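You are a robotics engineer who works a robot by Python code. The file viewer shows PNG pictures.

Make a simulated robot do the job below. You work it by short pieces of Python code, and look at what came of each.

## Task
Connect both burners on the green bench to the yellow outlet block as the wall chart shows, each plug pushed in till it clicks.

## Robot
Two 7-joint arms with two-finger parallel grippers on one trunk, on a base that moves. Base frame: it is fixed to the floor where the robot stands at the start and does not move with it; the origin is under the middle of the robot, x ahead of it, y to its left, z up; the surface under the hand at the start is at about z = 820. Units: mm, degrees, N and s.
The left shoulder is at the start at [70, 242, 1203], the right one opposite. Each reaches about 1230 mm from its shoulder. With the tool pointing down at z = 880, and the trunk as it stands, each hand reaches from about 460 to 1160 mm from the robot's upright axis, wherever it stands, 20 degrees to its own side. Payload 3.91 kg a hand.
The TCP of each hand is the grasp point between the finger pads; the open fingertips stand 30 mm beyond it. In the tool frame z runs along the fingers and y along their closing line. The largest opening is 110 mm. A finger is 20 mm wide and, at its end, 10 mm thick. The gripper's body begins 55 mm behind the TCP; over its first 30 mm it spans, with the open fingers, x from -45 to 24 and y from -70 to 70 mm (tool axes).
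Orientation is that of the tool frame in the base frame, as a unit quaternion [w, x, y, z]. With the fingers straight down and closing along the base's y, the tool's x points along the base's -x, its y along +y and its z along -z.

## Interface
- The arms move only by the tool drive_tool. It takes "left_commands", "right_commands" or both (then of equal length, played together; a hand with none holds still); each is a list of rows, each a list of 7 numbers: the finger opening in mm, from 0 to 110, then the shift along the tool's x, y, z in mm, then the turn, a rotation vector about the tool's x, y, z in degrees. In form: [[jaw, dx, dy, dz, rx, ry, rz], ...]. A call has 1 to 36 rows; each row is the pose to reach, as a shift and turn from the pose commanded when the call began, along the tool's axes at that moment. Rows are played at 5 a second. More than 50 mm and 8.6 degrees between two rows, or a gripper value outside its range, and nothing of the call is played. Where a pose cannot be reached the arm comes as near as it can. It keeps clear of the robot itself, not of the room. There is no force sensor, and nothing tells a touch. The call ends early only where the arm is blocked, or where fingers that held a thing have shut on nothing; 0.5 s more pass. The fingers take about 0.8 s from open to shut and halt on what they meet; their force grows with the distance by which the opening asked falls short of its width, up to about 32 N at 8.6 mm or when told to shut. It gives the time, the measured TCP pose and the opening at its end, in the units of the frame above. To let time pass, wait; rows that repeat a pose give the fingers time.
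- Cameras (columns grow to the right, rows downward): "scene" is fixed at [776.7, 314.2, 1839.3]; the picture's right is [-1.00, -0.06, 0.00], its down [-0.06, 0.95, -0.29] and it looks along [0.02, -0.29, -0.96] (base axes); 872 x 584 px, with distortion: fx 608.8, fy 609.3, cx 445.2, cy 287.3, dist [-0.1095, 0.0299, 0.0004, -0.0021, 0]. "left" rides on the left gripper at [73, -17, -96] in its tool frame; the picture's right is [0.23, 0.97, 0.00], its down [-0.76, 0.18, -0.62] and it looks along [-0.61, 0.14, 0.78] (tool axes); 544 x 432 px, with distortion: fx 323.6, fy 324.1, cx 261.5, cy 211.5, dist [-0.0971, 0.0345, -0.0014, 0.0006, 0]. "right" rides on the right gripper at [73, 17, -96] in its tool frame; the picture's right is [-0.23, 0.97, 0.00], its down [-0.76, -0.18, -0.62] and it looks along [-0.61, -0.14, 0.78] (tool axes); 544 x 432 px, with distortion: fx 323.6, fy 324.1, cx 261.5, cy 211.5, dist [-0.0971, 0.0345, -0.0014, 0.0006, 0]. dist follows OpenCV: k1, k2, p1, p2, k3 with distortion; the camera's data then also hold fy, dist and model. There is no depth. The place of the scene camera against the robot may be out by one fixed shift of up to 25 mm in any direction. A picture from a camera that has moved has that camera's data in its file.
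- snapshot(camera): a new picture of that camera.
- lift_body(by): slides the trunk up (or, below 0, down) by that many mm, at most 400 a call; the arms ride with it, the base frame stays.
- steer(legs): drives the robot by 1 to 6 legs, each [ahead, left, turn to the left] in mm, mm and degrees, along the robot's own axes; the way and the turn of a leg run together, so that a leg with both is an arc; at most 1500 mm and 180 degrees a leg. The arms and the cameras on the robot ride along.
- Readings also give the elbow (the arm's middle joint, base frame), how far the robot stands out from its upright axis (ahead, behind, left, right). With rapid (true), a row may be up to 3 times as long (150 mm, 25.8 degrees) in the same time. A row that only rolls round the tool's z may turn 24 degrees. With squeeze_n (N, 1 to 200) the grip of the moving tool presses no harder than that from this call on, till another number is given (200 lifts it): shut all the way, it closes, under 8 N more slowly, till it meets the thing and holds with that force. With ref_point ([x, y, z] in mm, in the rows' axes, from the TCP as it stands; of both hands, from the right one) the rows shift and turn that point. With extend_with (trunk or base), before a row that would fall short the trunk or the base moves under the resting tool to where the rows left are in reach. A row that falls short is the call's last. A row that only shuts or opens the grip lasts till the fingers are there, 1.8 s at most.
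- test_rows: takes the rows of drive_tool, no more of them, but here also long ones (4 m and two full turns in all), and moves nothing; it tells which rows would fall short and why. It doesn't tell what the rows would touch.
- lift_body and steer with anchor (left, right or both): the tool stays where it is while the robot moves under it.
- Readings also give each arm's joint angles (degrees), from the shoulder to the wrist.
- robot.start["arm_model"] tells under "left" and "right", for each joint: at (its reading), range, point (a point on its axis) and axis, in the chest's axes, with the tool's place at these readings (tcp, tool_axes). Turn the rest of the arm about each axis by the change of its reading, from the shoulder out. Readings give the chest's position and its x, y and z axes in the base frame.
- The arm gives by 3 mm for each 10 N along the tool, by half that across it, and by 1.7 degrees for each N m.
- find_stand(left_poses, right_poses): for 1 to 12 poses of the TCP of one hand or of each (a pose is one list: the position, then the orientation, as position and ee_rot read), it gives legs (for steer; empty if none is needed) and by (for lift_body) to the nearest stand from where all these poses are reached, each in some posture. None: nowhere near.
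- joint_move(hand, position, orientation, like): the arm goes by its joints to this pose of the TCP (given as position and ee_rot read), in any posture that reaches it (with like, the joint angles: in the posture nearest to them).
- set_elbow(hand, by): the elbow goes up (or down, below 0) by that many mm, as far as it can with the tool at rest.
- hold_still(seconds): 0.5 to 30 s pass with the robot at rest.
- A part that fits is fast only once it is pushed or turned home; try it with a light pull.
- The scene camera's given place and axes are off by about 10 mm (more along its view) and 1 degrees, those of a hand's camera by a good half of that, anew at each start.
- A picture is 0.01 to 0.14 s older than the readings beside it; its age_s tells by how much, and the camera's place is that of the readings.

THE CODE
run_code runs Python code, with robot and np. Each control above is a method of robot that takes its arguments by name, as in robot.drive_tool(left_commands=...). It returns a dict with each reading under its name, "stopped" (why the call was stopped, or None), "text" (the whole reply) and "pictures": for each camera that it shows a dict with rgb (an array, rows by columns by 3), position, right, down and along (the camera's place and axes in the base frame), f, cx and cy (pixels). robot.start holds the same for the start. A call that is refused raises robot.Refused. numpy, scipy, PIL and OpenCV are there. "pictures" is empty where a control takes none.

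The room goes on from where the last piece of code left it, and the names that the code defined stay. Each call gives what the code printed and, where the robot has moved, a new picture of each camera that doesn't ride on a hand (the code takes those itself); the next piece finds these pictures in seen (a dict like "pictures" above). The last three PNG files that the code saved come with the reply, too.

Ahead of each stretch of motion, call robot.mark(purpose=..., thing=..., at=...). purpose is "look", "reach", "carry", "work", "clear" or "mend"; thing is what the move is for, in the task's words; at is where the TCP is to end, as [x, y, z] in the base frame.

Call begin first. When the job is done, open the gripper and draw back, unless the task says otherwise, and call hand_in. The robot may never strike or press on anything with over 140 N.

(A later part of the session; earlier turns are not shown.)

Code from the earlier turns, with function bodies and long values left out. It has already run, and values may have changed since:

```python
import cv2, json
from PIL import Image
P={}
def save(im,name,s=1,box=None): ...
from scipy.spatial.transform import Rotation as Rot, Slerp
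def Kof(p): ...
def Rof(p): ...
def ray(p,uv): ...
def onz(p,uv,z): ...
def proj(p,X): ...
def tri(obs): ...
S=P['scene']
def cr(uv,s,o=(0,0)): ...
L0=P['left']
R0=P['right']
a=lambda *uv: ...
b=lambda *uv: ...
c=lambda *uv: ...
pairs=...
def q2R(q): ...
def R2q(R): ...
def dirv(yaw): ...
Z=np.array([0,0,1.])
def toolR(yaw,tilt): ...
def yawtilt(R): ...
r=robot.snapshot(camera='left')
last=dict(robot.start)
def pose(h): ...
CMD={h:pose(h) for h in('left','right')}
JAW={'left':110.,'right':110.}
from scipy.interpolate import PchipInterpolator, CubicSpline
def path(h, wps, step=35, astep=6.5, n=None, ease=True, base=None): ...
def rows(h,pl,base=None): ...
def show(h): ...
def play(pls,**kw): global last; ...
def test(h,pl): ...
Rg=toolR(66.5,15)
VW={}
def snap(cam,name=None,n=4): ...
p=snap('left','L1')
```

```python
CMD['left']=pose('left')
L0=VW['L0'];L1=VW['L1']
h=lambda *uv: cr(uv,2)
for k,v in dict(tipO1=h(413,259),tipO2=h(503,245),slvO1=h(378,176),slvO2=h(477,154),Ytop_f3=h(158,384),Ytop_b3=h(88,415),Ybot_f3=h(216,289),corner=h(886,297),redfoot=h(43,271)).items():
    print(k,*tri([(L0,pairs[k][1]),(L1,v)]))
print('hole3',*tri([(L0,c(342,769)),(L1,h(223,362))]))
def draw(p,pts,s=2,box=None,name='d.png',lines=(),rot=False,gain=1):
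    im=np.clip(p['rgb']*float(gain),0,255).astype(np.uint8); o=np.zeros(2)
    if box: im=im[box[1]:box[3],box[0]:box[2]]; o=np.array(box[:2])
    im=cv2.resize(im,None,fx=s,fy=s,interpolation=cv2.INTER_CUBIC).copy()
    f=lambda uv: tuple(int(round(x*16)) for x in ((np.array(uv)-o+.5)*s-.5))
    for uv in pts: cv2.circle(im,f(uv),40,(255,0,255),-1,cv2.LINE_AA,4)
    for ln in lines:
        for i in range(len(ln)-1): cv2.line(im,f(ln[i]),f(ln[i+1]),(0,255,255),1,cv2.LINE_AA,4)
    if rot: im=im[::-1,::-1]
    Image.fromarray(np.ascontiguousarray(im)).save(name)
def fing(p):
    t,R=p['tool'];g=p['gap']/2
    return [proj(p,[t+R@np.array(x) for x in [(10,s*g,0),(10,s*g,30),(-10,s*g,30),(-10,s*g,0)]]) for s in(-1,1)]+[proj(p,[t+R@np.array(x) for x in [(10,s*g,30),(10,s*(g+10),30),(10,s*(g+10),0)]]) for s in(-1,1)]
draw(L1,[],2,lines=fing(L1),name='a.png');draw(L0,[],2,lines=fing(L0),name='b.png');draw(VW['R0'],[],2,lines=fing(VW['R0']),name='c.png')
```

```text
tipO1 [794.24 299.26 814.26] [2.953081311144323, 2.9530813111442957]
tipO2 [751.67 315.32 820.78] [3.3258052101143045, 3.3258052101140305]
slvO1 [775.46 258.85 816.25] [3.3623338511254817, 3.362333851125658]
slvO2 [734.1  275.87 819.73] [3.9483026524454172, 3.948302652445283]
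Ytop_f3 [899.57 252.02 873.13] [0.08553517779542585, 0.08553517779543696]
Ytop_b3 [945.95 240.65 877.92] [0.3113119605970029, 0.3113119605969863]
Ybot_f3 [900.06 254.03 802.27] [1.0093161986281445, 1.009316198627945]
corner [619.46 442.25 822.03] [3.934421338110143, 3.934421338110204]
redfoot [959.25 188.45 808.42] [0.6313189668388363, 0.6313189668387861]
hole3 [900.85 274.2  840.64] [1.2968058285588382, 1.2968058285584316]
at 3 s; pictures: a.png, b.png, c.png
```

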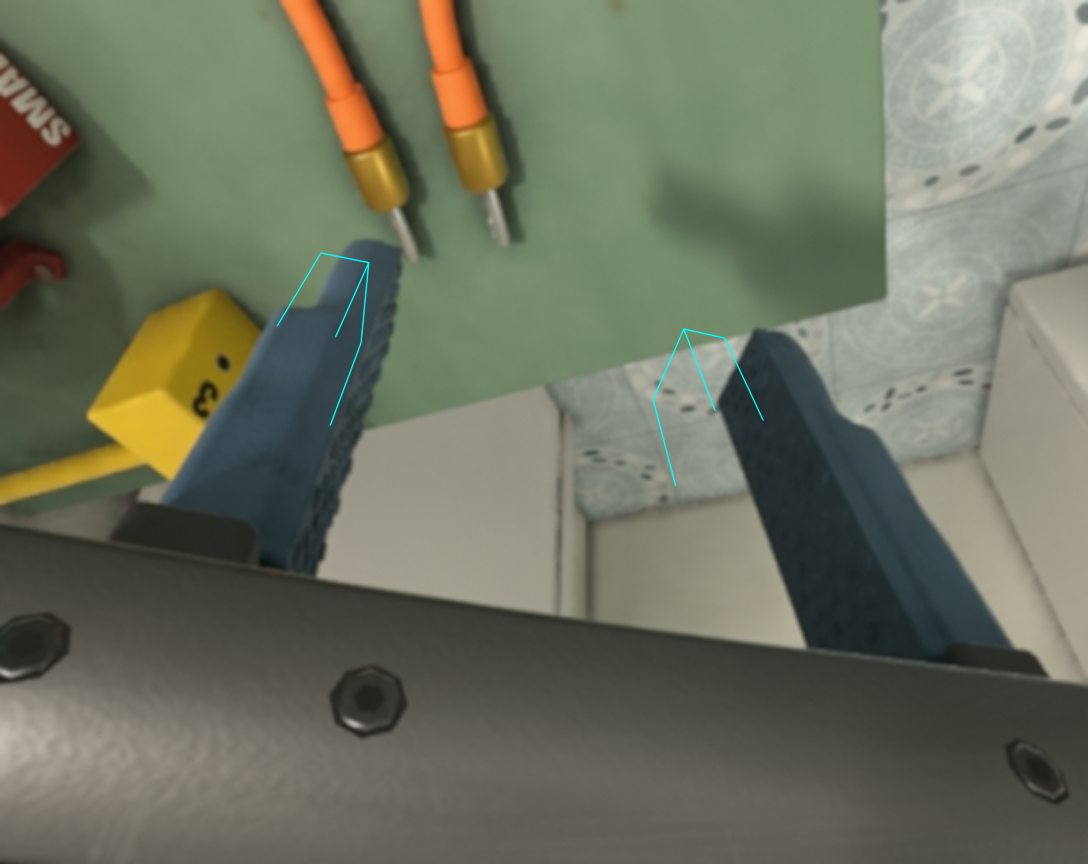

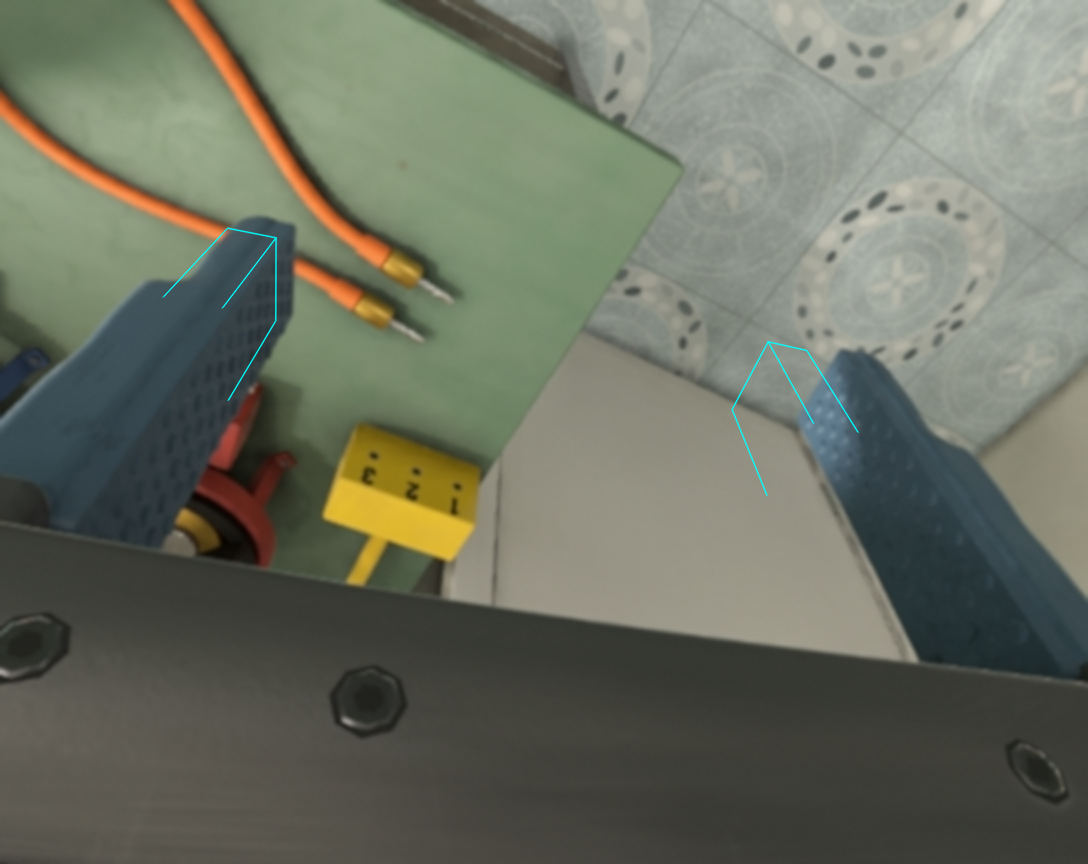

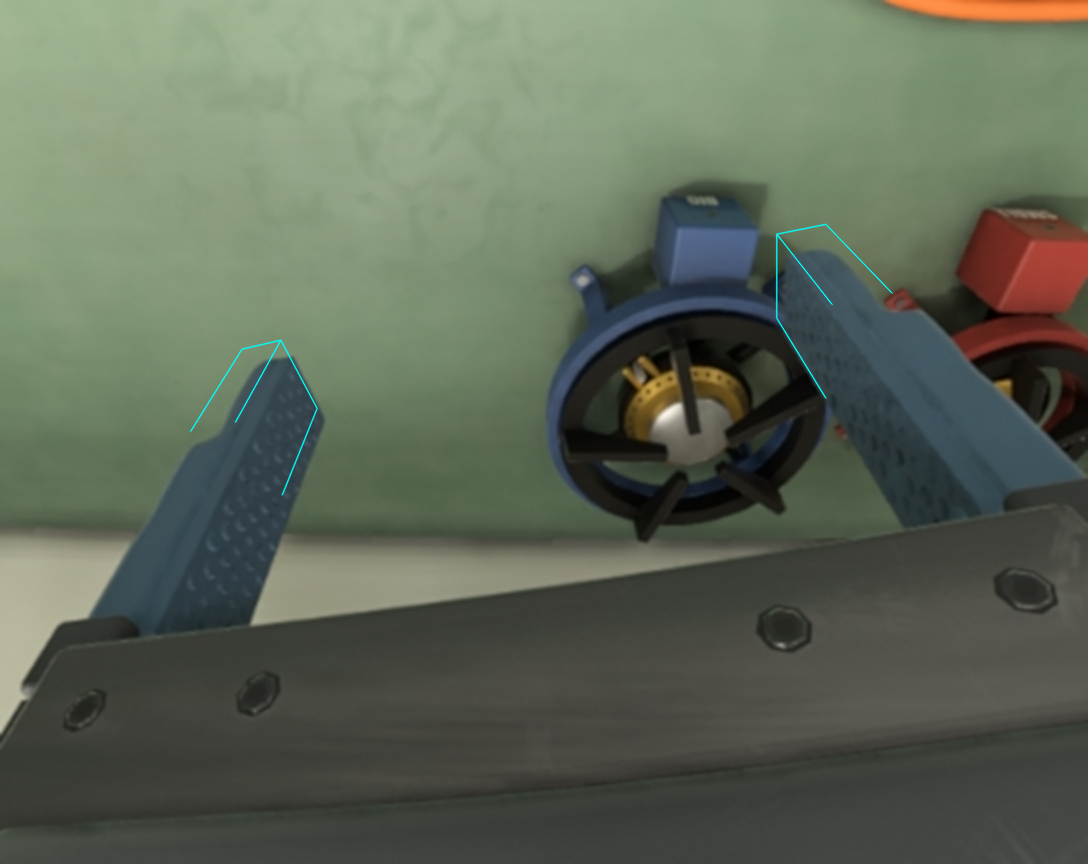

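```python
from scipy.optimize import least_squares
# nominal mounts in the tool frame
MP={'left':np.array([73,-17,-96.]),'right':np.array([73,17,-96.])}
for n in('L0','L1','R0'):
    p=VW[n];t,R=p['tool'];print(n,R.T@(p['position']-t),np.round((R.T@Rof(p)).T,4).tolist())
save(L0['rgb'],'a.png',6,(100,90,200,190));save(L1['rgb'],'b.png',6,(330,140,460,240));save(L1['rgb'],'c.png',6,(130,20,290,170))
```

```text
L0 [ 71.89 -16.8  -96.06] [[0.2268, 0.9739, 0.0005], [-0.7611, 0.1776, -0.6238], [-0.6077, 0.1411, 0.7816]]
L1 [ 72.84 -16.5  -95.52] [[0.2279, 0.9737, -0.0008], [-0.7618, 0.1778, -0.623], [-0.6064, 0.1426, 0.7822]]
R0 [ 71.09  16.11 -95.29] [[-0.2284, 0.9736, -0.001], [-0.7606, -0.1791, -0.6241], [-0.6078, -0.1418, 0.7814]]
at 3 s; pictures: a.png, b.png, c.png
```

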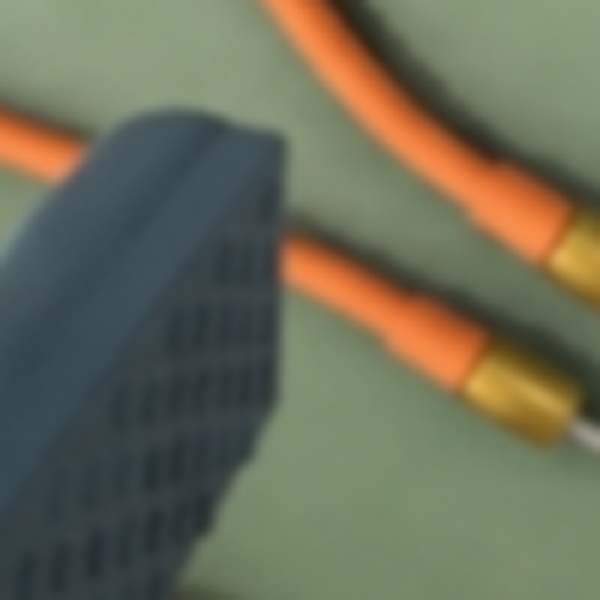

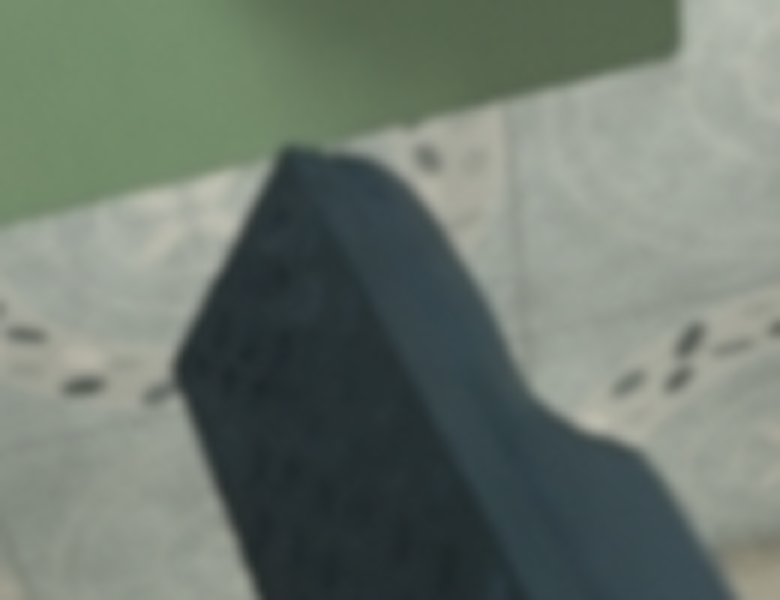

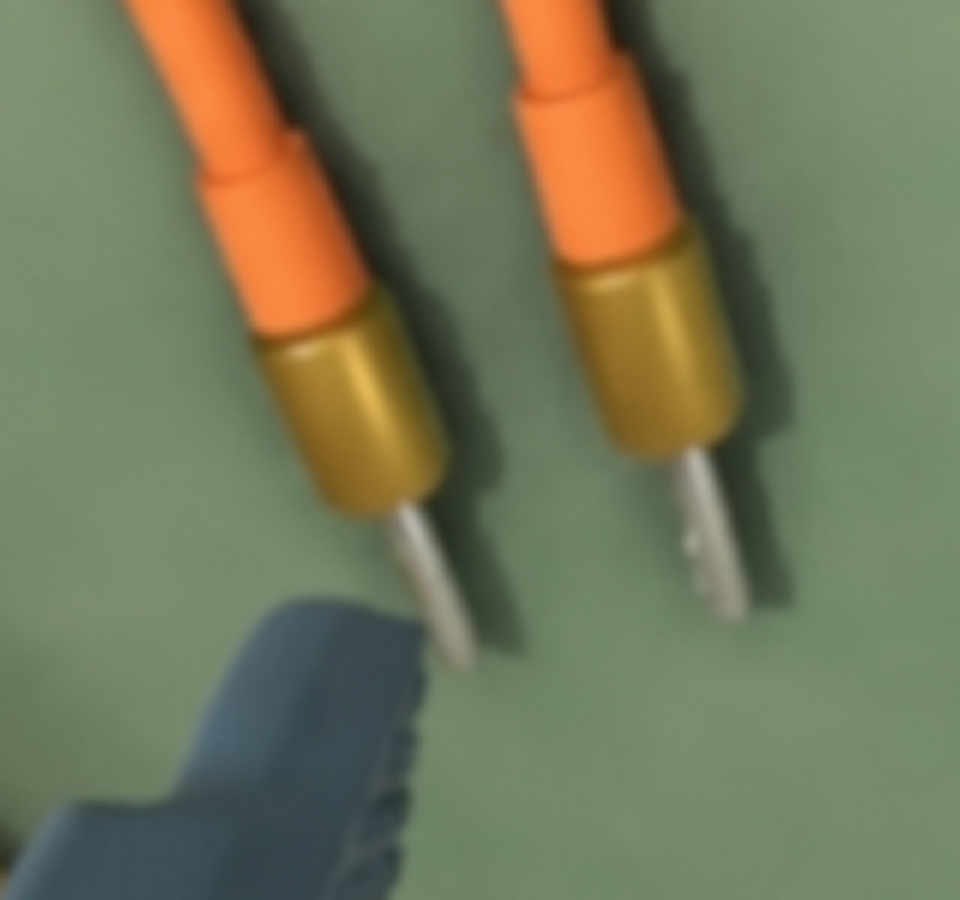

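```python
def ortho(M):
    u,s,vt=np.linalg.svd(M); return u@vt
MR={'left':ortho(np.array([[0.2275,0.9738,0],[-0.7614,0.1779,-0.6234],[-0.6071,0.1418,0.7819]]).T),
    'right':ortho(np.array([[-0.2275,0.9738,0],[-0.7614,-0.1779,-0.6234],[-0.6071,-0.1418,0.7819]]).T)}
def toolof(p):
    h_=p['cam'];R=Rof(p)@MR[h_].T; return np.array(p['position'])-R@MP[h_],R
OBS=[] # (view,point,uv,sigma)
for k,(u,v) in pairs.items():
    OBS+= [('S0',k,u,.7),('L0',k,v,.5)]
d_=lambda *uv: cr(uv,6,(130,20))
for k,v in dict(tipO1=d_(461,662),tipO2=d_(732,615),slvO1=d_(350,402),slvO2=d_(650,338),Ytop_f3=h(158,384),Ytop_b3=h(88,415),Ybot_f3=h(216,289),corner=h(886,297),redfoot=h(43,271),hole3=h(223,362),spot=h(617,4)).items(): OBS.append(('L1',k,v,.6))
OBS+=[('L0','hole3',c(342,769),.3),('L0','spot',h(403,164),.5),('S0','spot',h(1020,882),.5)]
e_=lambda *uv: cr(uv,6,(310,70))
OBS+=[('R0','Btop_fr',e_(175,263),.5),('S0','Btop_fr',b(262,812),.7),('R0','Btop_fl',e_(417,267),.5),('S0','Btop_fl',b(212,960),.7),('R0','Bbot_fl',e_(345,173),.7),('S0','Bbot_fl',b(219,1025),.7),
('R0','Rtop_fr',e_(1238,300),.5),('S0','Rtop_fr',a(616,155),.7),('R0','Rtop_br',e_(1135,516),.5),('S0','Rtop_br',a(451,106),.7),('R0','Rtop_bl',e_(1340,518),.5),('S0','Rtop_bl',a(388,270),.7),('R0','redfoot2',e_(843,488),.5),('S0','redfoot2',h(747,640),.5),
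('L1','Rbot_fl',h(80,141),.6),('S0','Rbot_fl',a(570,358),.8)]
FOBS=[('L0',(10,-1),cr((287,133),6,(100,90))),('L0',(-10,-1),cr((278,408),6,(100,90))),('L0',(10,1),h(840,349)),('L0',(-10,1),h(798,420)),
('L1',(10,1),cr((288,143),6,(330,140))),('L1',(-10,1),cr((172,365),6,(330,140))),('L1',(10,-1),d_(427,625)),
('R0',(10,-1),h(292,356)),('R0',(-10,-1),h(326,420)),('R0',(10,1),e_(502,345))]
CAL={'left':np.zeros(6),'right':np.zeros(6),'scene':np.zeros(6)}
DV={}
def campose(p,cal=None,dv=None):
    cal=CAL[p['cam']] if cal is None else cal
    dR=Rot.from_rotvec(np.radians(cal[3:])).as_matrix()
    if p['cam']=='scene': return np.array(p['position'])+cal[:3],dR@Rof(p)
    if 'T' not in p: p['T']=toolof(p)
    t,R=p['T']
    if dv is not None: t=t+dv[:3];R=Rot.from_rotvec(np.radians(dv[3:])).as_matrix()@R
    return t+R@(MP[p['cam']]+cal[:3]),R@dR@MR[p['cam']]
def fixed(name,usedv=True):
    p=VW[name] if isinstance(name,str) else name
    o,R=campose(p,dv=DV.get(name) if (usedv and isinstance(name,str)) else None); q=dict(p); q.update(position=o,right=R[:,0],down=R[:,1],along=R[:,2]); return q
def pc(p,Xc):
    Xc=np.asarray(Xc);x=Xc[...,0]/Xc[...,2];y=Xc[...,1]/Xc[...,2];k1,k2,p1,p2,_=p['dist'];r2=x*x+y*y;f=1+k1*r2+k2*r2*r2
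    return np.stack([p['f']*(x*f+2*p1*x*y+p2*(r2+2*x*x))+p['cx'],p['fy']*(y*f+p1*(r2+2*y*y)+2*p2*x*y)+p['cy']],-1)
PT={}
def BA(verbose=True,sp=.4,sr=.08,extra=None):
    from collections import Counter
    cnt=Counter(o[1] for o in OBS); ob=[o for o in OBS if cnt[o[1]]>1]
    names=sorted({o[1] for o in ob}); views=sorted({o[0] for o in ob if VW[o[0]]['cam']!='scene'})
    X0=[tri([(fixed(o[0]),o[2]) for o in ob if o[1]==n])[0] for n in names]
    x0=np.r_[CAL['left'],CAL['right'],CAL['scene'],0,0,0,np.zeros(6*len(views)),np.ravel(X0)]
    def un(x):
        cal=dict(left=x[:6],right=x[6:12],scene=x[12:18]);fg=x[18:21]
        dv={v:x[21+6*i:27+6*i] for i,v in enumerate(views)};X=dict(zip(names,x[21+6*len(views):].reshape(-1,3)));return cal,fg,dv,X
    def res(x):
        cal,fg,dv,X=un(x);cp={v:campose(VW[v],cal[VW[v]['cam']],dv.get(v)) for v in {o[0] for o in ob}}
        r=[(pc(VW[v],(X[n]-cp[v][0])@cp[v][1])-uv)/s for v,n,uv,s in ob]
        for v,(fx,s),uv in FOBS:
            p=VW[v];cl=cal[p['cam']];Xt=np.array([fx+np.sign(fx)*fg[0],s*(p['gap']/2+fg[1]),30+fg[2]])
            r.append((pc(p,(Xt-MP[p['cam']]-cl[:3])@(Rot.from_rotvec(np.radians(cl[3:])).as_matrix()@MR[p['cam']]))-uv)/.6)
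        r+=[cal['left']/[8,8,8,1,1,1],cal['right']/[8,8,8,1,1,1],cal['scene']/[20,20,25,1.2,1.2,1.2],fg/[1,.7,.5]]+[dv[v]/np.r_[[sp]*3,[sr]*3] for v in views]
        if extra: r.append(np.array(extra(X)))
        return np.concatenate(r)
    s=least_squares(res,x0,loss='soft_l1',f_scale=2)
    cal,fg,dv,X=un(s.x);CAL.update(cal);DV.update(dv);PT.update(X)
    sd=np.sqrt(np.diag(np.linalg.inv(s.jac.T@s.jac)));sc,_,_,sX=un(sd)
    print('cost',s.cost,'n',len(s.fun)-len(x0),'fg',fg)
    for k in cal: print(k,cal[k],'+-',sc[k])
    if verbose:
        for n in names: print(n,X[n],'+-',sX[n])
        for v in views: print(v,dv[v])
    for i,o in enumerate(ob+FOBS):
        if np.abs(s.fun[2*i:2*i+2]).max()>2: print('  big',o[0],o[1],s.fun[2*i:2*i+2])
def ex(X):
    z=X['spot'][2]
    return [(X[k][2]-z)/1.0 for k in('corner','Ybot_f3','Ybot_f1','Bbot_fl','Rbot_fl')]+[(X['slvO1'][2]-X['slvO2'][2])/.5]+[(X[k][2]-X['Ytop_f3'][2])/.7 for k in('Ytop_f1','Ytop_b1','Ytop_b3')]
BA(extra=ex)
```

```text
cost 20.460793582785392 n 71 fg [-0.34  0.84 -0.05]
left [-11.07  -7.6   11.76   0.34   0.32  -0.35] +- [0.7  0.52 1.1  0.19 0.2  0.13]
right [ 1.16 -3.32 -0.68 -0.22  0.76 -0.36] +- [1.03 1.31 1.08 0.41 0.35 0.22]
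scene [-3.14 -3.49 -0.54  0.38  0.04  0.38] +- [11.05  9.21  4.47  0.53  0.63  0.2 ]
Bbot_fl [813.15 -44.28 818.19] +- [1.84 2.19 2.09]
Btop_fl [813.84 -44.46 871.89] +- [1.65 1.87 3.12]
Btop_fr [803.29 -90.82 871.39] +- [1.75 1.84 3.37]
Rbot_fl [867.51 171.08 818.1 ] +- [1.64 1.22 2.02]
Rtop_bl [913.03 158.12 871.9 ] +- [1.96 1.8  4.  ]
Rtop_br [902.08 111.57 871.86] +- [1.91 1.9  3.71]
Rtop_fr [855.06 122.69 871.42] +- [1.65 1.81 3.54]
Ybot_f1 [910.66 357.03 818.16] +- [1.79 1.59 2.07]
Ybot_f3 [885.91 249.64 818.69] +- [1.66 1.28 2.04]
Ytop_b1 [960.13 345.18 884.08] +- [1.98 1.5  1.98]
Ytop_b3 [932.68 238.32 884.37] +- [1.82 1.24 1.91]
Ytop_f1 [912.87 356.99 883.74] +- [1.76 1.46 1.96]
Ytop_f3 [886.03 248.08 883.78] +- [1.65 1.14 1.88]
corner [630.06 432.3  817.99] +- [0.98 1.45 1.75]
hole3 [889.04 268.6  851.49] +- [2.12 1.23 2.43]
redfoot [941.79 190.15 824.46] +- [2.22 1.35 2.52]
redfoot2 [913.1   71.79 822.74] +- [1.95 2.04 3.85]
slvO1 [774.67 252.98 826.69] +- [1.18 1.08 2.11]
slvO2 [737.45 269.24 826.73] +- [1.01 1.07 2.11]
spot [669.98 259.11 818.17] +- [0.82 0.94 1.86]
tipO1 [791.25 291.45 826.02] +- [1.34 1.22 2.29]
tipO2 [753.88 307.07 827.24] +- [1.1  1.2  2.16]
L0 [ 0.05  0.03  0.04 -0.01 -0.02  0.02]
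L1 [-0.03 -0.03 -0.03  0.    0.02 -0.02]
R0 [-0.02  0.01 -0.01 -0.    0.01  0.01]
  big L0 redfoot [0.28 2.13]
at 3 s; pictures: none, as the robot has not moved
```

```python
Rg=toolR(66.5,15)
g=PT['slvO2']-2*dirv(66.5)
tg=g-Rg[:,2]*24.5
robot.mark(purpose='reach',thing='near plug of the orange hose',at=list(map(float,tg)))
play({'left':path('left',[(tg-Rg[:,2]*35,Rg,36)])})
p=snap('left','L2'); print(toolof(p)[0],yawtilt(toolof(p)[1]))
q=fixed('L2');draw(q,proj(q,[PT[k] for k in('slvO2','tipO2','slvO1','tipO1','corner','hole3','Ybot_f1')]),2,lines=fing(q),name='l.png')
save(p['rgb'],'a.png',5,(130,40,370,260))
```

```text
left pos [731.8 253.8 887.5] yaw/tilt/roll [66.7  14.95 -0.07] gap 35.9 meas-cmd [1.29 0.52 3.3 ] joints [65.4, 48.6, -73.1, 112.0, 61.7, -102.5, 125.3] t 4.6
[731.95 253.17 885.51] [66.62 14.82 -0.18]
at 5 s; pictures: scene, l.png, a.png
```

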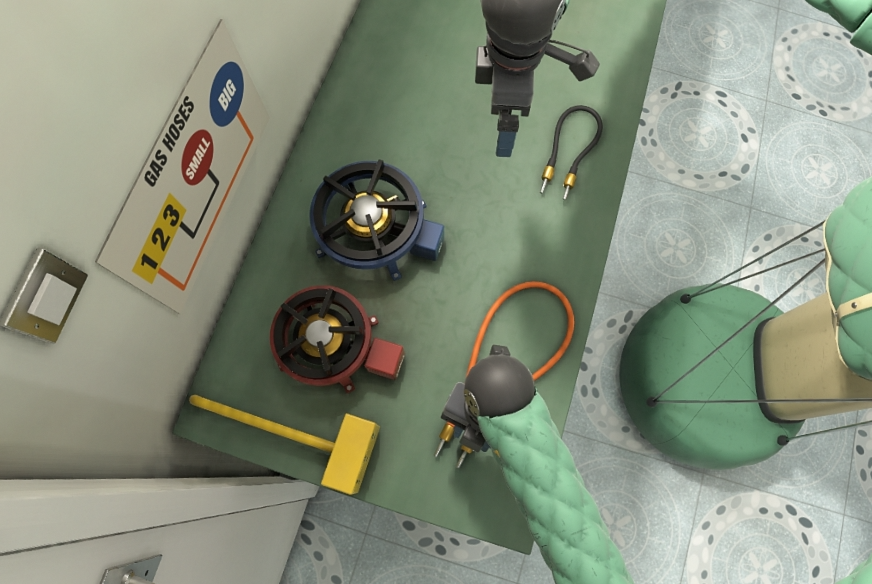

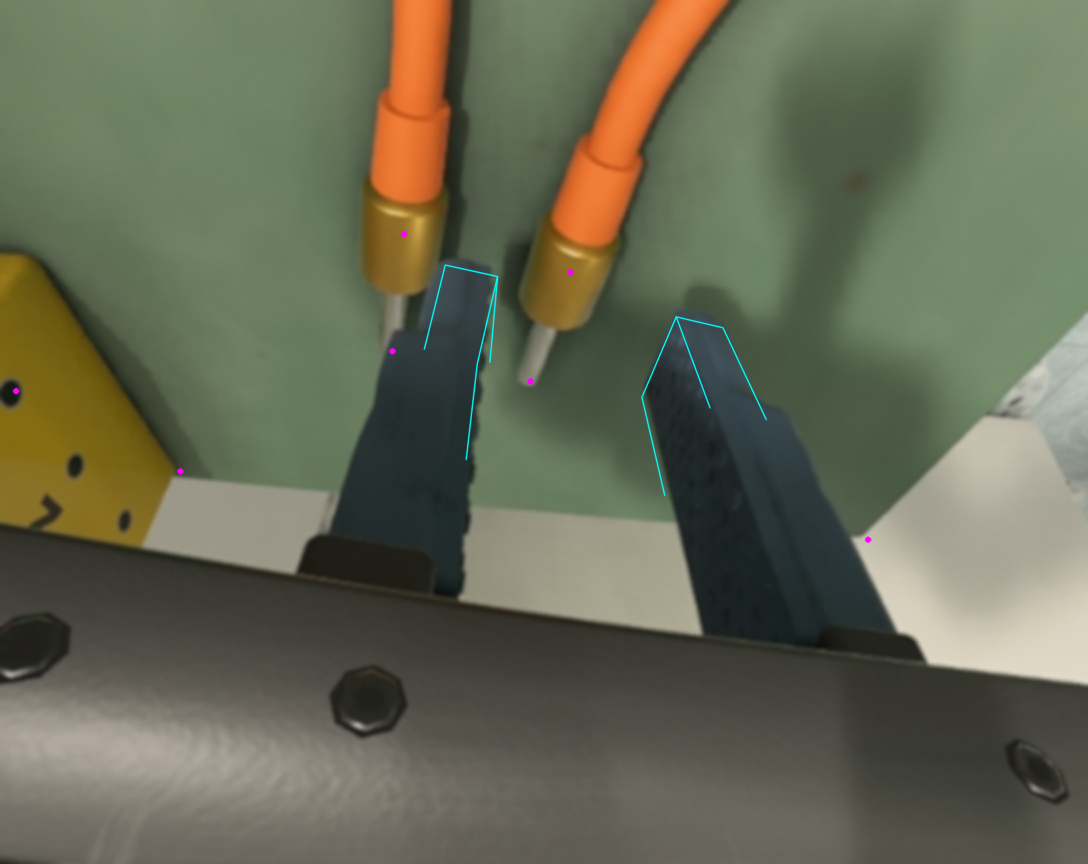

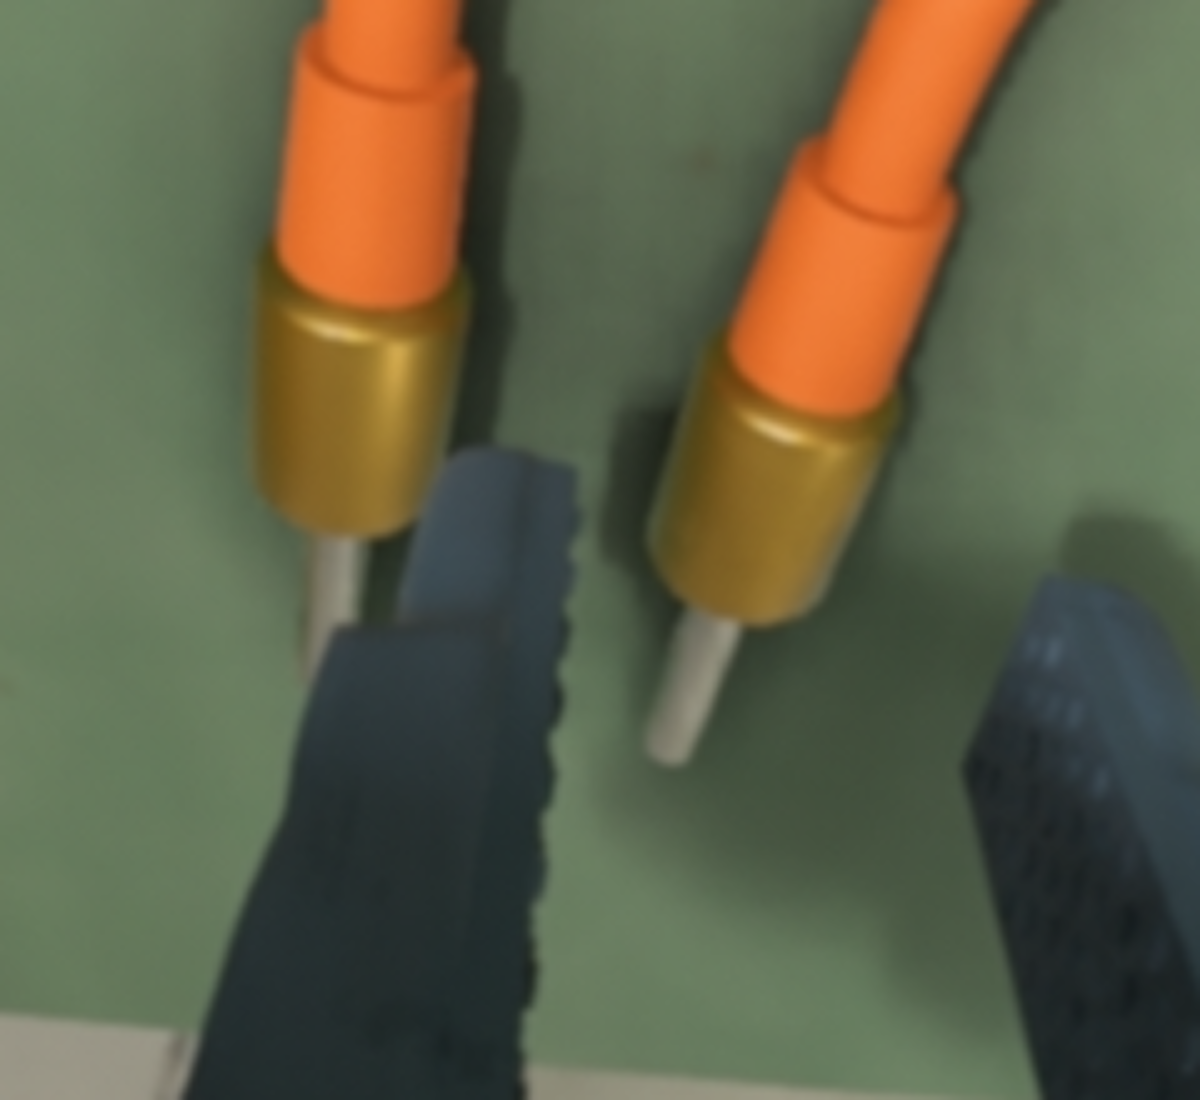

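```python
print(last['text'])
for i in range(3):
    p=snap('left',n=1);print(toolof(p)[0],yawtilt(toolof(p)[1]),np.abs(p['f32']-VW['L2']['f32']).mean())
g0=cv2.cvtColor(VW['L2']['f32'],cv2.COLOR_RGB2GRAY)[0:120,150:400];g1=cv2.cvtColor(p['f32'],cv2.COLOR_RGB2GRAY)[0:120,150:400]
print(cv2.phaseCorrelate(g0,g1))
for n in ('L0','L1','L2','R0'): print(n,VW[n]['tool'][0],toolof(VW[n])[0],yawtilt(VW[n]['tool'][1]),yawtilt(toolof(VW[n])[1]))
print(toolof(dict(P['left'],cam='left'))[0])
```

```text
clock: 4.6
left_position: [731.8, 253.8, 887.5]
left_ee_rot: [0.109, -0.545, 0.828, 0.071]
left_finger_gap: 35.9
left_joint angles: [65.4, 48.6, -73.1, 112.0, 61.7, -102.5, 125.3]
left_elbow: [423.1, 624.0, 1053.3]
right_position: [721.4, -161.1, 1138.6]
right_ee_rot: [-0.001, 0.0, 1.0, -0.001]
right_finger_gap: 109.9
right_joint angles: [86.8, 43.2, -71.0, 110.1, -86.8, 106.5, -113.1]
right_elbow: [486.9, -585.7, 1193.4]
left joints allow a turn about the tool's z of: [300.0, -50.0]
trunk travel left (down, up): [-648.0, 292.0]
robot x, y, heading: [0.6, -0.1, -0.1]
stands out: [787.0, 270.0, 715.0, 676.0]
chest position: [12.5, -0.0, 1201.9]
chest axes: [[1.0, 0.0001, -0.01], [-0.0001, 1.0, -0.0004], [0.01, 0.0004, 1.0]]
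[731.95 253.17 885.51] [66.62 14.82 -0.18] 0.8940334
[731.95 253.17 885.51] [66.62 14.82 -0.18] 7.0263104
[731.95 253.17 885.51] [66.62 14.82 -0.18] 1.5257573
((-0.024210310082636965, 0.006347375565873392), 1.010005057589213)
L0 [ 596.5  332.  1151.3] [ 597.68  332.11 1151.39] [ 0.   -0.11  0.  ] [-0.04 -0.08 -0.02]
L1 [688.1 262.2 987.2] [687.86 262.78 986.71] [39.86 11.99  0.05] [39.89 11.94  0.08]
L2 [731.8 253.8 887.5] [731.95 253.17 885.51] [66.7  14.95 -0.07] [66.62 14.82 -0.18]
R0 [ 721.6 -160.6 1138.6] [ 723.59 -161.48 1137.95] [ 0.   -0.11 -0.11] [-0.05 -0.05 -0.07]
[ 597.68  332.11 1151.39]
at 5 s; pictures: none, as the robot has not moved
```

```python
def blob(p,uv,r=7,ch=None,frac=.5):
    im=p['f32']; g=im.mean(2) if ch is None else im@np.array(ch,float)
    s=8;u0,v0=int(round(uv[0])),int(round(uv[1]));x0=max(0,u0-r);y0=max(0,v0-r)
    w=cv2.resize(g[y0:v0+r+1,x0:u0+r+1].astype(np.float32),None,fx=s,fy=s,interpolation=cv2.INTER_CUBIC)
    cu=(np.array(uv)-[x0,y0]+.5)*s-.5;yy,xx=np.mgrid[:w.shape[0],:w.shape[1]]
    near=np.hypot(xx-cu[0],yy-cu[1])<2.2*s;i=np.argmin(np.where(near,w,1e9));mn=w.flat[i];bg=np.median(w)
    n,lab=cv2.connectedComponents((w<mn+frac*(bg-mn)).astype(np.uint8));m=lab==lab.flat[i]
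    ev=np.linalg.eigvalsh(np.cov(xx[m],yy[m]))
    return cr((xx[m].mean(),yy[m].mean()),s,(x0,y0)),4*np.sqrt(ev)/s
OBS=[o for o in OBS if o[1] not in('hole3',)]
for v,n,uv in [('L0','hole3',c(342,769)),('L0','hole2',c(469,815)),('L0','hole1',c(592,860)),('L1','hole3',h(223,362)),('L2','hole3',h(10,393)),('L2','hole2',h(75,466)),('L2','hole1',h(124,521))]:
    u,sz=blob(VW[v],uv,4 if v=='L0' else 9,ch=(.6,.4,0));print(v,n,uv,u,sz);OBS.append((v,n,u,.25 if (v,n)!=('L2','hole3') else .5))
f_=lambda *uv: cr(uv,5,(130,40))
OBS+=[('L2','spot',h(857,182),.7),('L2','tipO2',f_(668,748),.6),('L2','slvO2',f_(776,476),1.2),('L2','slvO1',f_(357,395),1.2),('L2','Ybot_f1',h(175,473),1.)]
FOBS+=[('L2',(10,-1),f_(578,465)),('L2',(10,1),f_(1044,572)),('L2',(-10,1),f_(960,768))]
for n in ('L0','L1','L2','R0'):
    p=VW[n];t,R=toolof(p);p['T']=((t+p['tool'][0])/2,ortho(R+p['tool'][1]))
def ex2(X): return ex(X)+[(X['hole1'][2]-X['hole3'][2])/.1]+list((X['hole1']+X['hole3']-2*X['hole2'])/.1)
BA(extra=ex2,sp=.6,sr=.07)
```

```text
L0 hole3 [186.58 227.75] [186.52 227.43] [2.8  3.77]
L0 hole2 [207.75 235.42] [207.76 235.35] [2.73 3.74]
L0 hole1 [228.25 242.92] [228.29 242.86] [2.75 3.61]
L1 hole3 [111.25 180.75] [111.28 181.01] [4.86 7.17]
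L2 hole3 [  4.75 196.25] [  4.62 196.22] [10.18 12.45]
L2 hole2 [ 37.25 232.75] [ 37.2  232.46] [ 7.15 11.19]
L2 hole1 [ 61.75 260.25] [ 61.91 260.  ] [ 5.45 10.03]
cost 26.706400291979374 n 95 fg [-0.29  0.83 -0.03]
left [-10.64  -7.47  12.03   0.35   0.09  -0.3 ] +- [0.48 0.42 0.79 0.16 0.15 0.12]
right [ 1.83 -2.95 -0.21 -0.11  0.44 -0.3 ] +- [0.89 1.17 0.83 0.37 0.33 0.21]
scene [-6.99 -4.26  0.23  0.4  -0.2   0.36] +- [11.    9.11  4.04  0.52  0.62  0.19]
Bbot_fl [813.49 -44.63 819.08] +- [1.61 2.02 1.55]
Btop_fl [813.89 -44.73 872.83] +- [1.45 1.71 2.91]
Btop_fr [803.31 -91.03 872.39] +- [1.55 1.69 3.14]
Rbot_fl [868.07 170.9  819.06] +- [1.31 0.97 1.48]
Rtop_bl [913.24 157.67 872.67] +- [1.7  1.6  3.77]
Rtop_br [902.23 111.12 872.74] +- [1.67 1.7  3.5 ]
Rtop_fr [855.24 122.26 872.06] +- [1.42 1.62 3.34]
Ybot_f1 [911.35 356.75 820.  ] +- [1.31 1.29 1.48]
Ybot_f3 [886.61 249.36 819.82] +- [1.34 1.03 1.51]
Ytop_b1 [960.46 344.73 885.63] +- [1.71 1.26 1.57]
Ytop_b3 [932.89 237.9  885.88] +- [1.56 1.02 1.47]
Ytop_f1 [913.13 356.55 885.27] +- [1.51 1.23 1.55]
Ytop_f3 [886.13 247.68 885.29] +- [1.41 0.93 1.45]
corner [630.91 431.93 818.94] +- [0.8  1.19 1.32]
hole1 [905.29 337.94 853.91] +- [1.07 1.1  1.25]
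hole2 [896.78 303.02 853.91] +- [1.01 0.99 1.25]
hole3 [888.27 268.1  853.91] +- [0.99 0.92 1.25]
redfoot [942.13 189.84 825.99] +- [1.92 1.09 2.05]
redfoot2 [913.5   71.33 823.69] +- [1.64 1.83 3.58]
slvO1 [774.35 252.84 829.12] +- [0.8  0.86 1.4 ]
slvO2 [737.31 268.69 829.  ] +- [0.68 0.86 1.39]
spot [670.77 258.86 819.07] +- [0.58 0.74 1.2 ]
tipO1 [791.67 291.13 827.39] +- [1.15 1.   1.89]
tipO2 [754.33 306.76 828.34] +- [0.65 0.96 1.29]
L0 [ 0.25 -0.11  0.17 -0.02 -0.03  0.01]
L1 [-0.01 -0.13  0.18 -0.   -0.   -0.02]
L2 [-0.22  0.24 -0.35 -0.    0.05 -0.  ]
R0 [-0.01  0.01 -0.01 -0.    0.    0.01]
at 5 s; pictures: none, as the robot has not moved
```

```python
from scipy.ndimage import map_coordinates, gaussian_filter1d
def axv(yaw,pit):
    return dirv(yaw)*np.cos(np.radians(pit))+Z*np.sin(np.radians(pit))
DIM=np.array([3.,28.,9.5,26.,7.5,22.]) # rn Ln rs Ls rb Lb
def plugpts(o,F,d,dim):
    # silhouette points (3D), inner points for normals, tags. F: front centre of the sleeve
    rn,Ln,rs,Ls,rb,Lb=dim
    w=o-F;w=w-d*(w@d);D=np.linalg.norm(w);w/=D;s=np.cross(d,w)
    X=[];T=[];tag=[];N=[]
    for nm,r,ss in(('n',rn,np.linspace(12,Ln-2.5,8)),('s',rs,-np.linspace(3,Ls-3,8)),('b',rb,-Ls-np.linspace(3,Lb-2.5,8))):
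        for sg in(-1,1):
            nn=w*r/D+sg*s*np.sqrt(1-(r/D)**2)
            for t in ss: X.append(F+d*t+r*nn);T.append(d);N.append(nn);tag.append(nm)
    for nm,r,t,ph in(('t',rn,Ln,np.linspace(-35,35,5)),('f',rs,0,np.r_[np.linspace(-65,-28,5),np.linspace(28,65,5)]),('j',rb,-Ls,np.linspace(-60,60,9))):
        for a_ in np.radians(ph):
            X.append(F+d*t+r*(w*np.cos(a_)+s*np.sin(a_)));T.append(-w*np.sin(a_)+s*np.cos(a_));N.append(d);tag.append(nm)
    return np.array(X),np.array(T),np.array(N),np.array(tag)
def pj(p,cp,X): return pc(p,(X-cp[0])@cp[1])
def edges(p,cp,X,T,N,w=3.,minc=12):
    uv=pj(p,cp,X);t=pj(p,cp,X+.1*T)-uv;n=np.stack([-t[:,1],t[:,0]],1);n/=np.linalg.norm(n,axis=1)[:,None]
    n*=np.sign(((pj(p,cp,X+.1*N)-uv)*n).sum(1))[:,None]
    ss=np.arange(-w-1,w+1.01,.1);out=[];ok=[]
    if 'spl' not in p:
        from scipy.ndimage import spline_filter
        p['spl']=[spline_filter(p['f32'][...,k]) for k in range(3)]
    for u,nn in zip(uv,n):
        tt=np.array([nn[1],-nn[0]])
        q=u+ss[:,None,None]*nn+np.array([-.7,0,.7])[None,:,None]*tt
        pr=np.stack([map_coordinates(p['spl'][k],[q[...,1],q[...,0]],order=3,prefilter=False,mode='nearest').mean(1) for k in range(3)],1)
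        g=np.linalg.norm(gaussian_filter1d(pr,3,axis=0,order=1),axis=1)*10
        i=10+np.argmax(g[10:-10]);out.append(u+ss[i]*nn)
        ok.append(g[i]>minc/2.5 and 10<i<len(ss)-11 and 2<u[0]<p['rgb'].shape[1]-3 and 2<u[1]<p['rgb'].shape[0]-3)
    return np.array(out),n,np.array(ok),uv
def cpo(v): return campose(VW[v],dv=DV.get(v))
x=np.r_[PT['slvO2']+13*dirv(66.3),66.3,0,PT['slvO1']+13*dirv(66.3),66.3,0,DIM]
for it,w in enumerate((4,3,2)):
    E={}
    for v in('L0','L1','L2'):
        for k in(0,1):
            cp=cpo(v);X,T,N,tag=plugpts(cp[0],x[5*k:5*k+3],axv(*x[5*k+3:5*k+5]),x[10:])
            e,n,ok,_=edges(VW[v],cp,X,T,N,w if v!='L0' else 1.5)
            if v=='L2' and k==1: ok&=(tag!='t')&~((e[:,1]>163)|((e[:,0]>208)&(e[:,1]>127)))
            E[v,k]=(e,n,ok)
    def res(x):
        r=[]
        for (v,k),(e,n,ok) in E.items():
            cp=cpo(v);X=plugpts(cp[0],x[5*k:5*k+3],axv(*x[5*k+3:5*k+5]),x[10:])[0]
            r.append(((pj(VW[v],cp,X)-e)*n).sum(1)[ok])
        return np.concatenate(r)
    s=least_squares(res,x,loss='soft_l1',f_scale=.3);x=s.x;print(x,np.median(np.abs(s.fun)))
draw(VW['L2'],np.r_[E['L2',0][0][E['L2',0][2]],E['L2',1][0][E['L2',1][2]]],5,(130,40,370,260),'a.png')
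```

```text
[742.14 279.01 828.36  66.31   0.33 778.51 263.05 828.34  66.8    0.28
   2.59  29.38   9.31  24.79   7.29  64.78] 0.3279810297119149
[ 742.16  279.    828.08   66.24    0.48  778.53  262.93  827.88   66.89
   -0.51    2.63   29.63    9.33   24.65    7.36 -187.45] 0.3521392583109283
[742.16 278.97 828.05  66.11   0.74 778.54 263.03 828.01  66.99   0.62
   2.62  29.51   9.34  24.73   7.68 146.65] 0.3286290854876489
at 5 s; pictures: a.png
```

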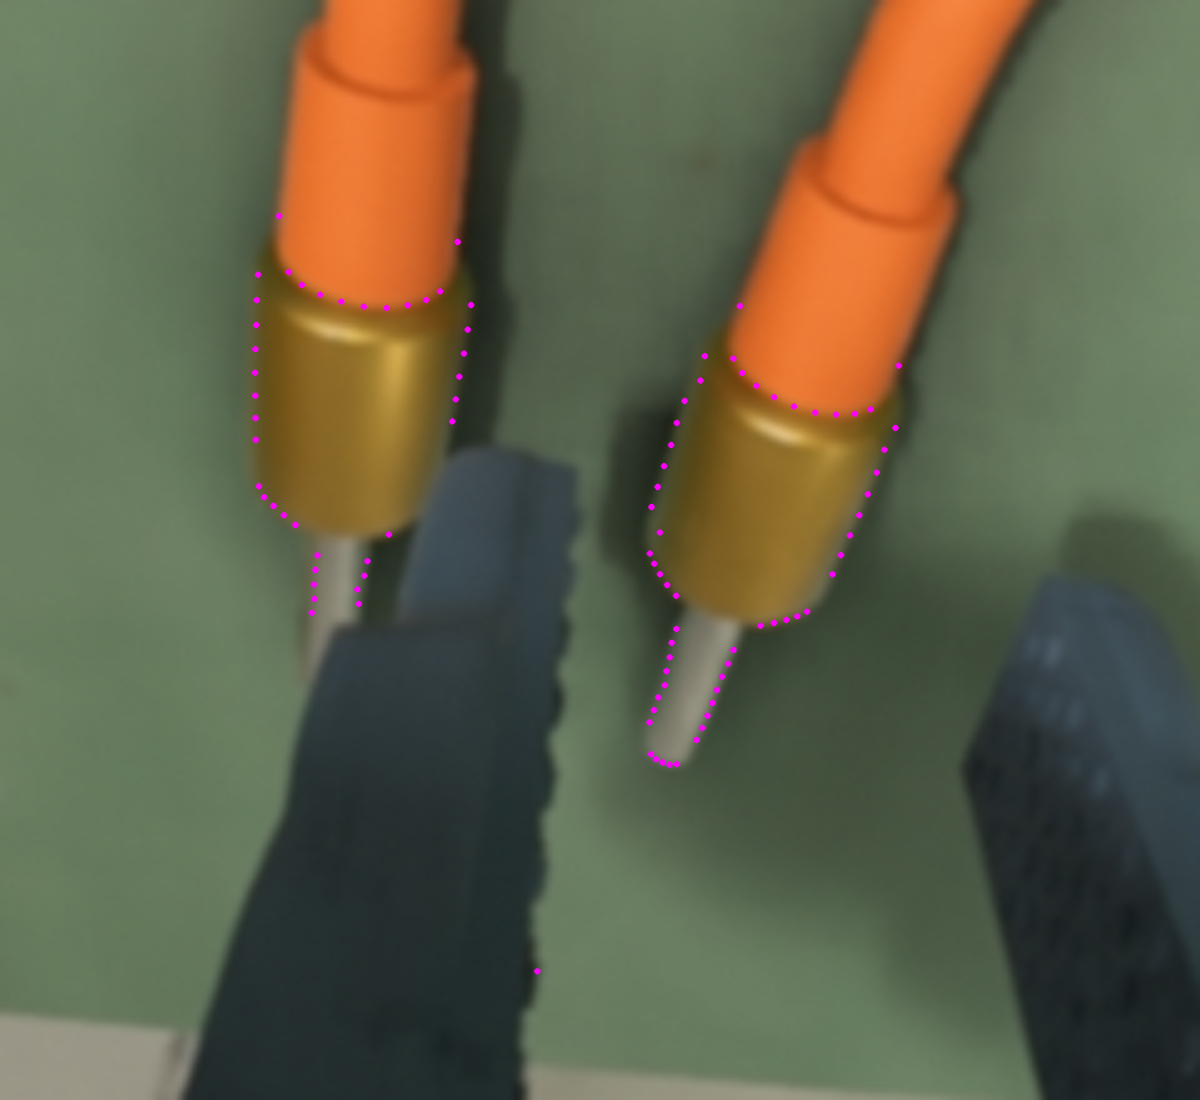

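```python
x[15]=22
for it,w in enumerate((3,2,2)):
    E={}
    for v in('L0','L1','L2'):
        for k in(0,1):
            cp=cpo(v);X,T,N,tag=plugpts(cp[0],x[5*k:5*k+3],axv(*x[5*k+3:5*k+5]),x[10:])
            e,n,ok,_=edges(VW[v],cp,X,T,N,w if v!='L0' else 1.5)
            if v=='L2' and k==1: ok&=(tag!='t')&~((e[:,1]>163)|((e[:,0]>208)&(e[:,1]>127)))
            E[v,k]=(e,n,ok)
    s=least_squares(lambda y:res(np.r_[y,22]),x[:15],loss='soft_l1',f_scale=.3);x[:15]=s.x
print(x,np.median(np.abs(s.fun)))
DIM=x[10:].copy();PO2=x[:5].copy();PO1=x[5:10].copy()
def est(v):
    t,R=VW[v]['T'];dv=DV.get(v,np.zeros(6));return t+dv[:3],Rot.from_rotvec(np.radians(dv[3:])).as_matrix()@R
CMD['left']=est('L2')
def grasp_pose(pl,tilt=15,back=14.5,zt=24.8):
    R=toolR(pl[3],tilt);return pl[:3]-back*dirv(pl[3])-R[:,2]*zt,R
tg,Rg=grasp_pose(PO2);print(tg,CMD['left'][0])
_snap=snap
def snap(cam,name=None,n=4):
    p=_snap(cam,name,n)
    if cam!='scene':
        t,R=toolof(p);p['T']=((t+p['tool'][0])/2,ortho(R+p['tool'][1]));print(name,'cam-derived',t,'mean-cmd',p['T'][0]-CMD[cam][0],yawtilt(p['T'][1]))
    return p
play({'left':path('left',[(tg,Rg,32)],step=12)})
p=snap('left','L3');q=fixed('L3')
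X=plugpts(q['position'],PO2[:3],axv(*PO2[3:]),DIM)[0];X1=plugpts(q['position'],PO1[:3],axv(*PO1[3:]),DIM)[0]
draw(q,proj(q,np.r_[X,X1]),4,(100,20,400,280),lines=fing(q),name='l.png')
```

```text
[742.13 278.9  828.18  66.25   0.43 778.45 262.93 828.16  67.1    0.14
   2.62  29.63   9.31  24.56   7.29  22.  ] 0.3069160159578843
[733.7  259.75 852.14] [731.66 253.72 886.15]
left pos [732.5 261.2 851.8] yaw/tilt/roll [66.06 15.33  0.18] gap 32.7 meas-cmd [-1.2   1.45 -0.34] joints [63.2, 48.8, -74.0, 110.7, 59.2, -100.3, 123.9] t 5.6
L3 cam-derived [733.01 260.61 850.87] mean-cmd [-0.95  1.15 -0.8 ] [66.07 15.27  0.19]
at 6 s; pictures: scene, l.png
```

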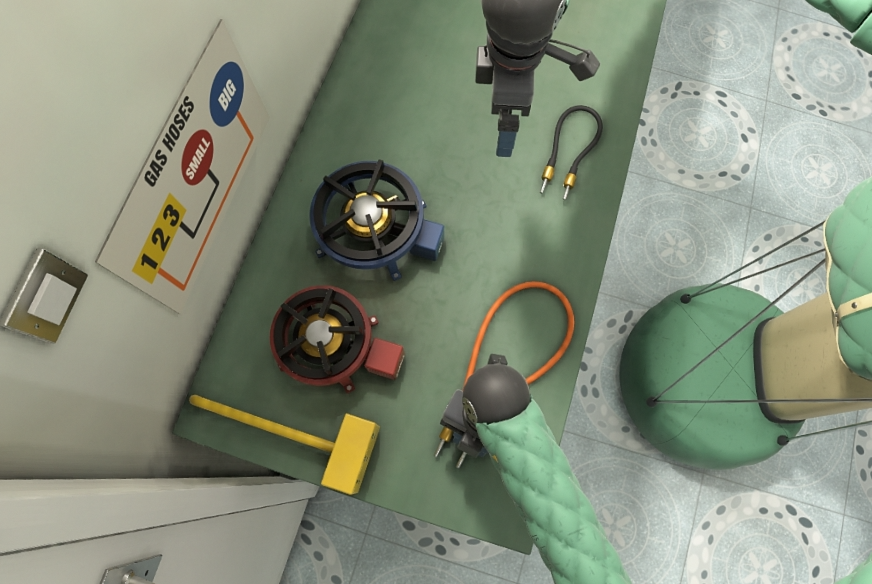

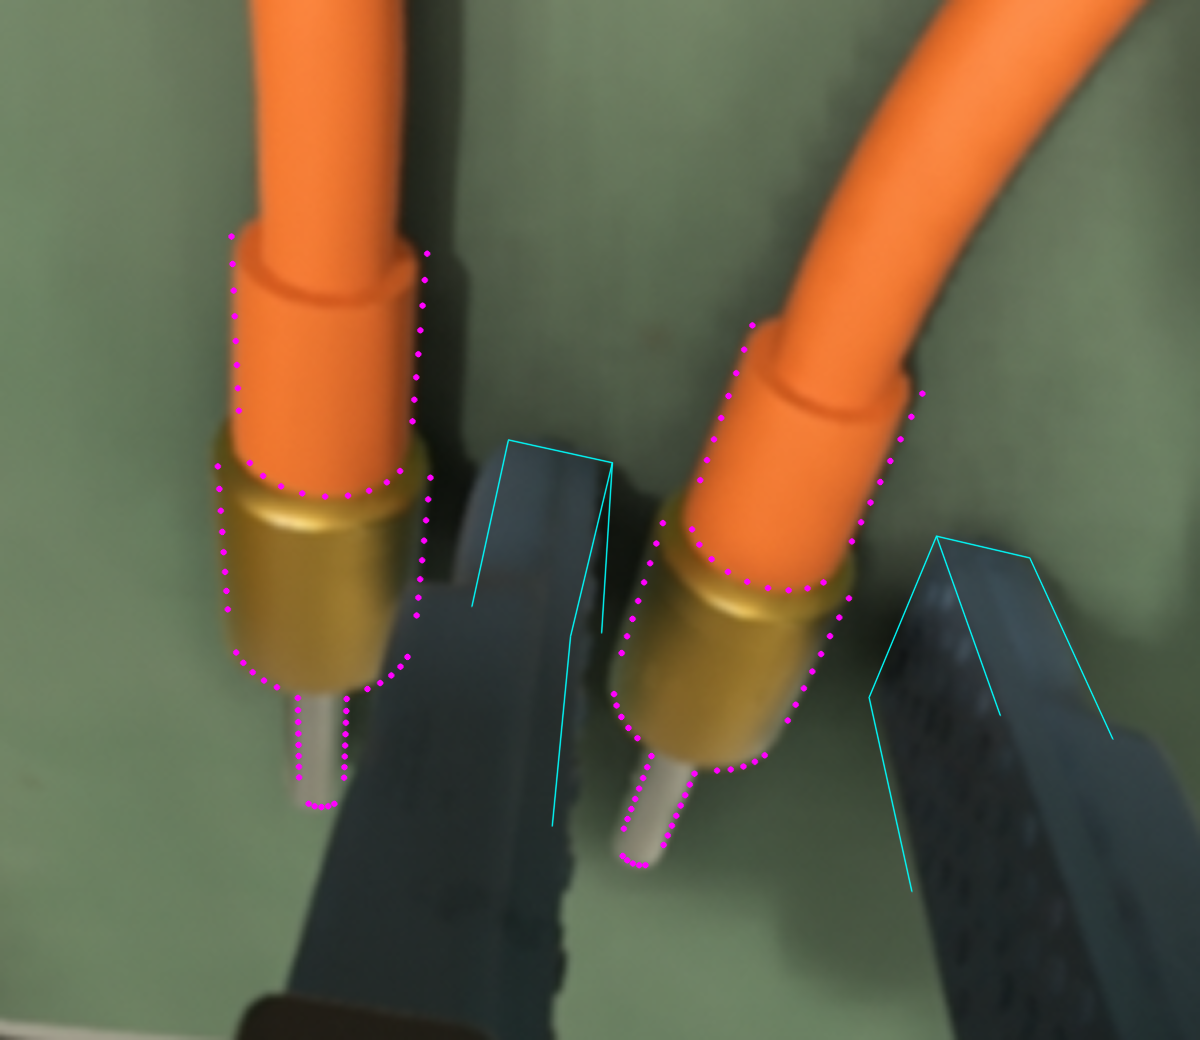

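```python
def grip(h_,j,**kw): return play({h_:[(CMD[h_][0],CMD[h_][1],j)]},**kw)
grip('left',0)
p=snap('left','L4');q=fixed('L4')
draw(q,proj(q,np.r_[X,X1]),4,(100,20,400,280),lines=fing(q),name='l.png')
```

```text
left pos [732.7 260.  851.3] yaw/tilt/roll [66.07 15.24  0.24] gap 17.8 meas-cmd [-1.    0.25 -0.84] joints [63.2, 48.7, -74.0, 110.6, 59.2, -100.3, 124.0] t 6.2
L4 cam-derived [733.52 260.59 850.49] mean-cmd [-0.6   0.54 -1.24] [66.12 15.2   0.22]
at 6 s; pictures: scene, l.png
```

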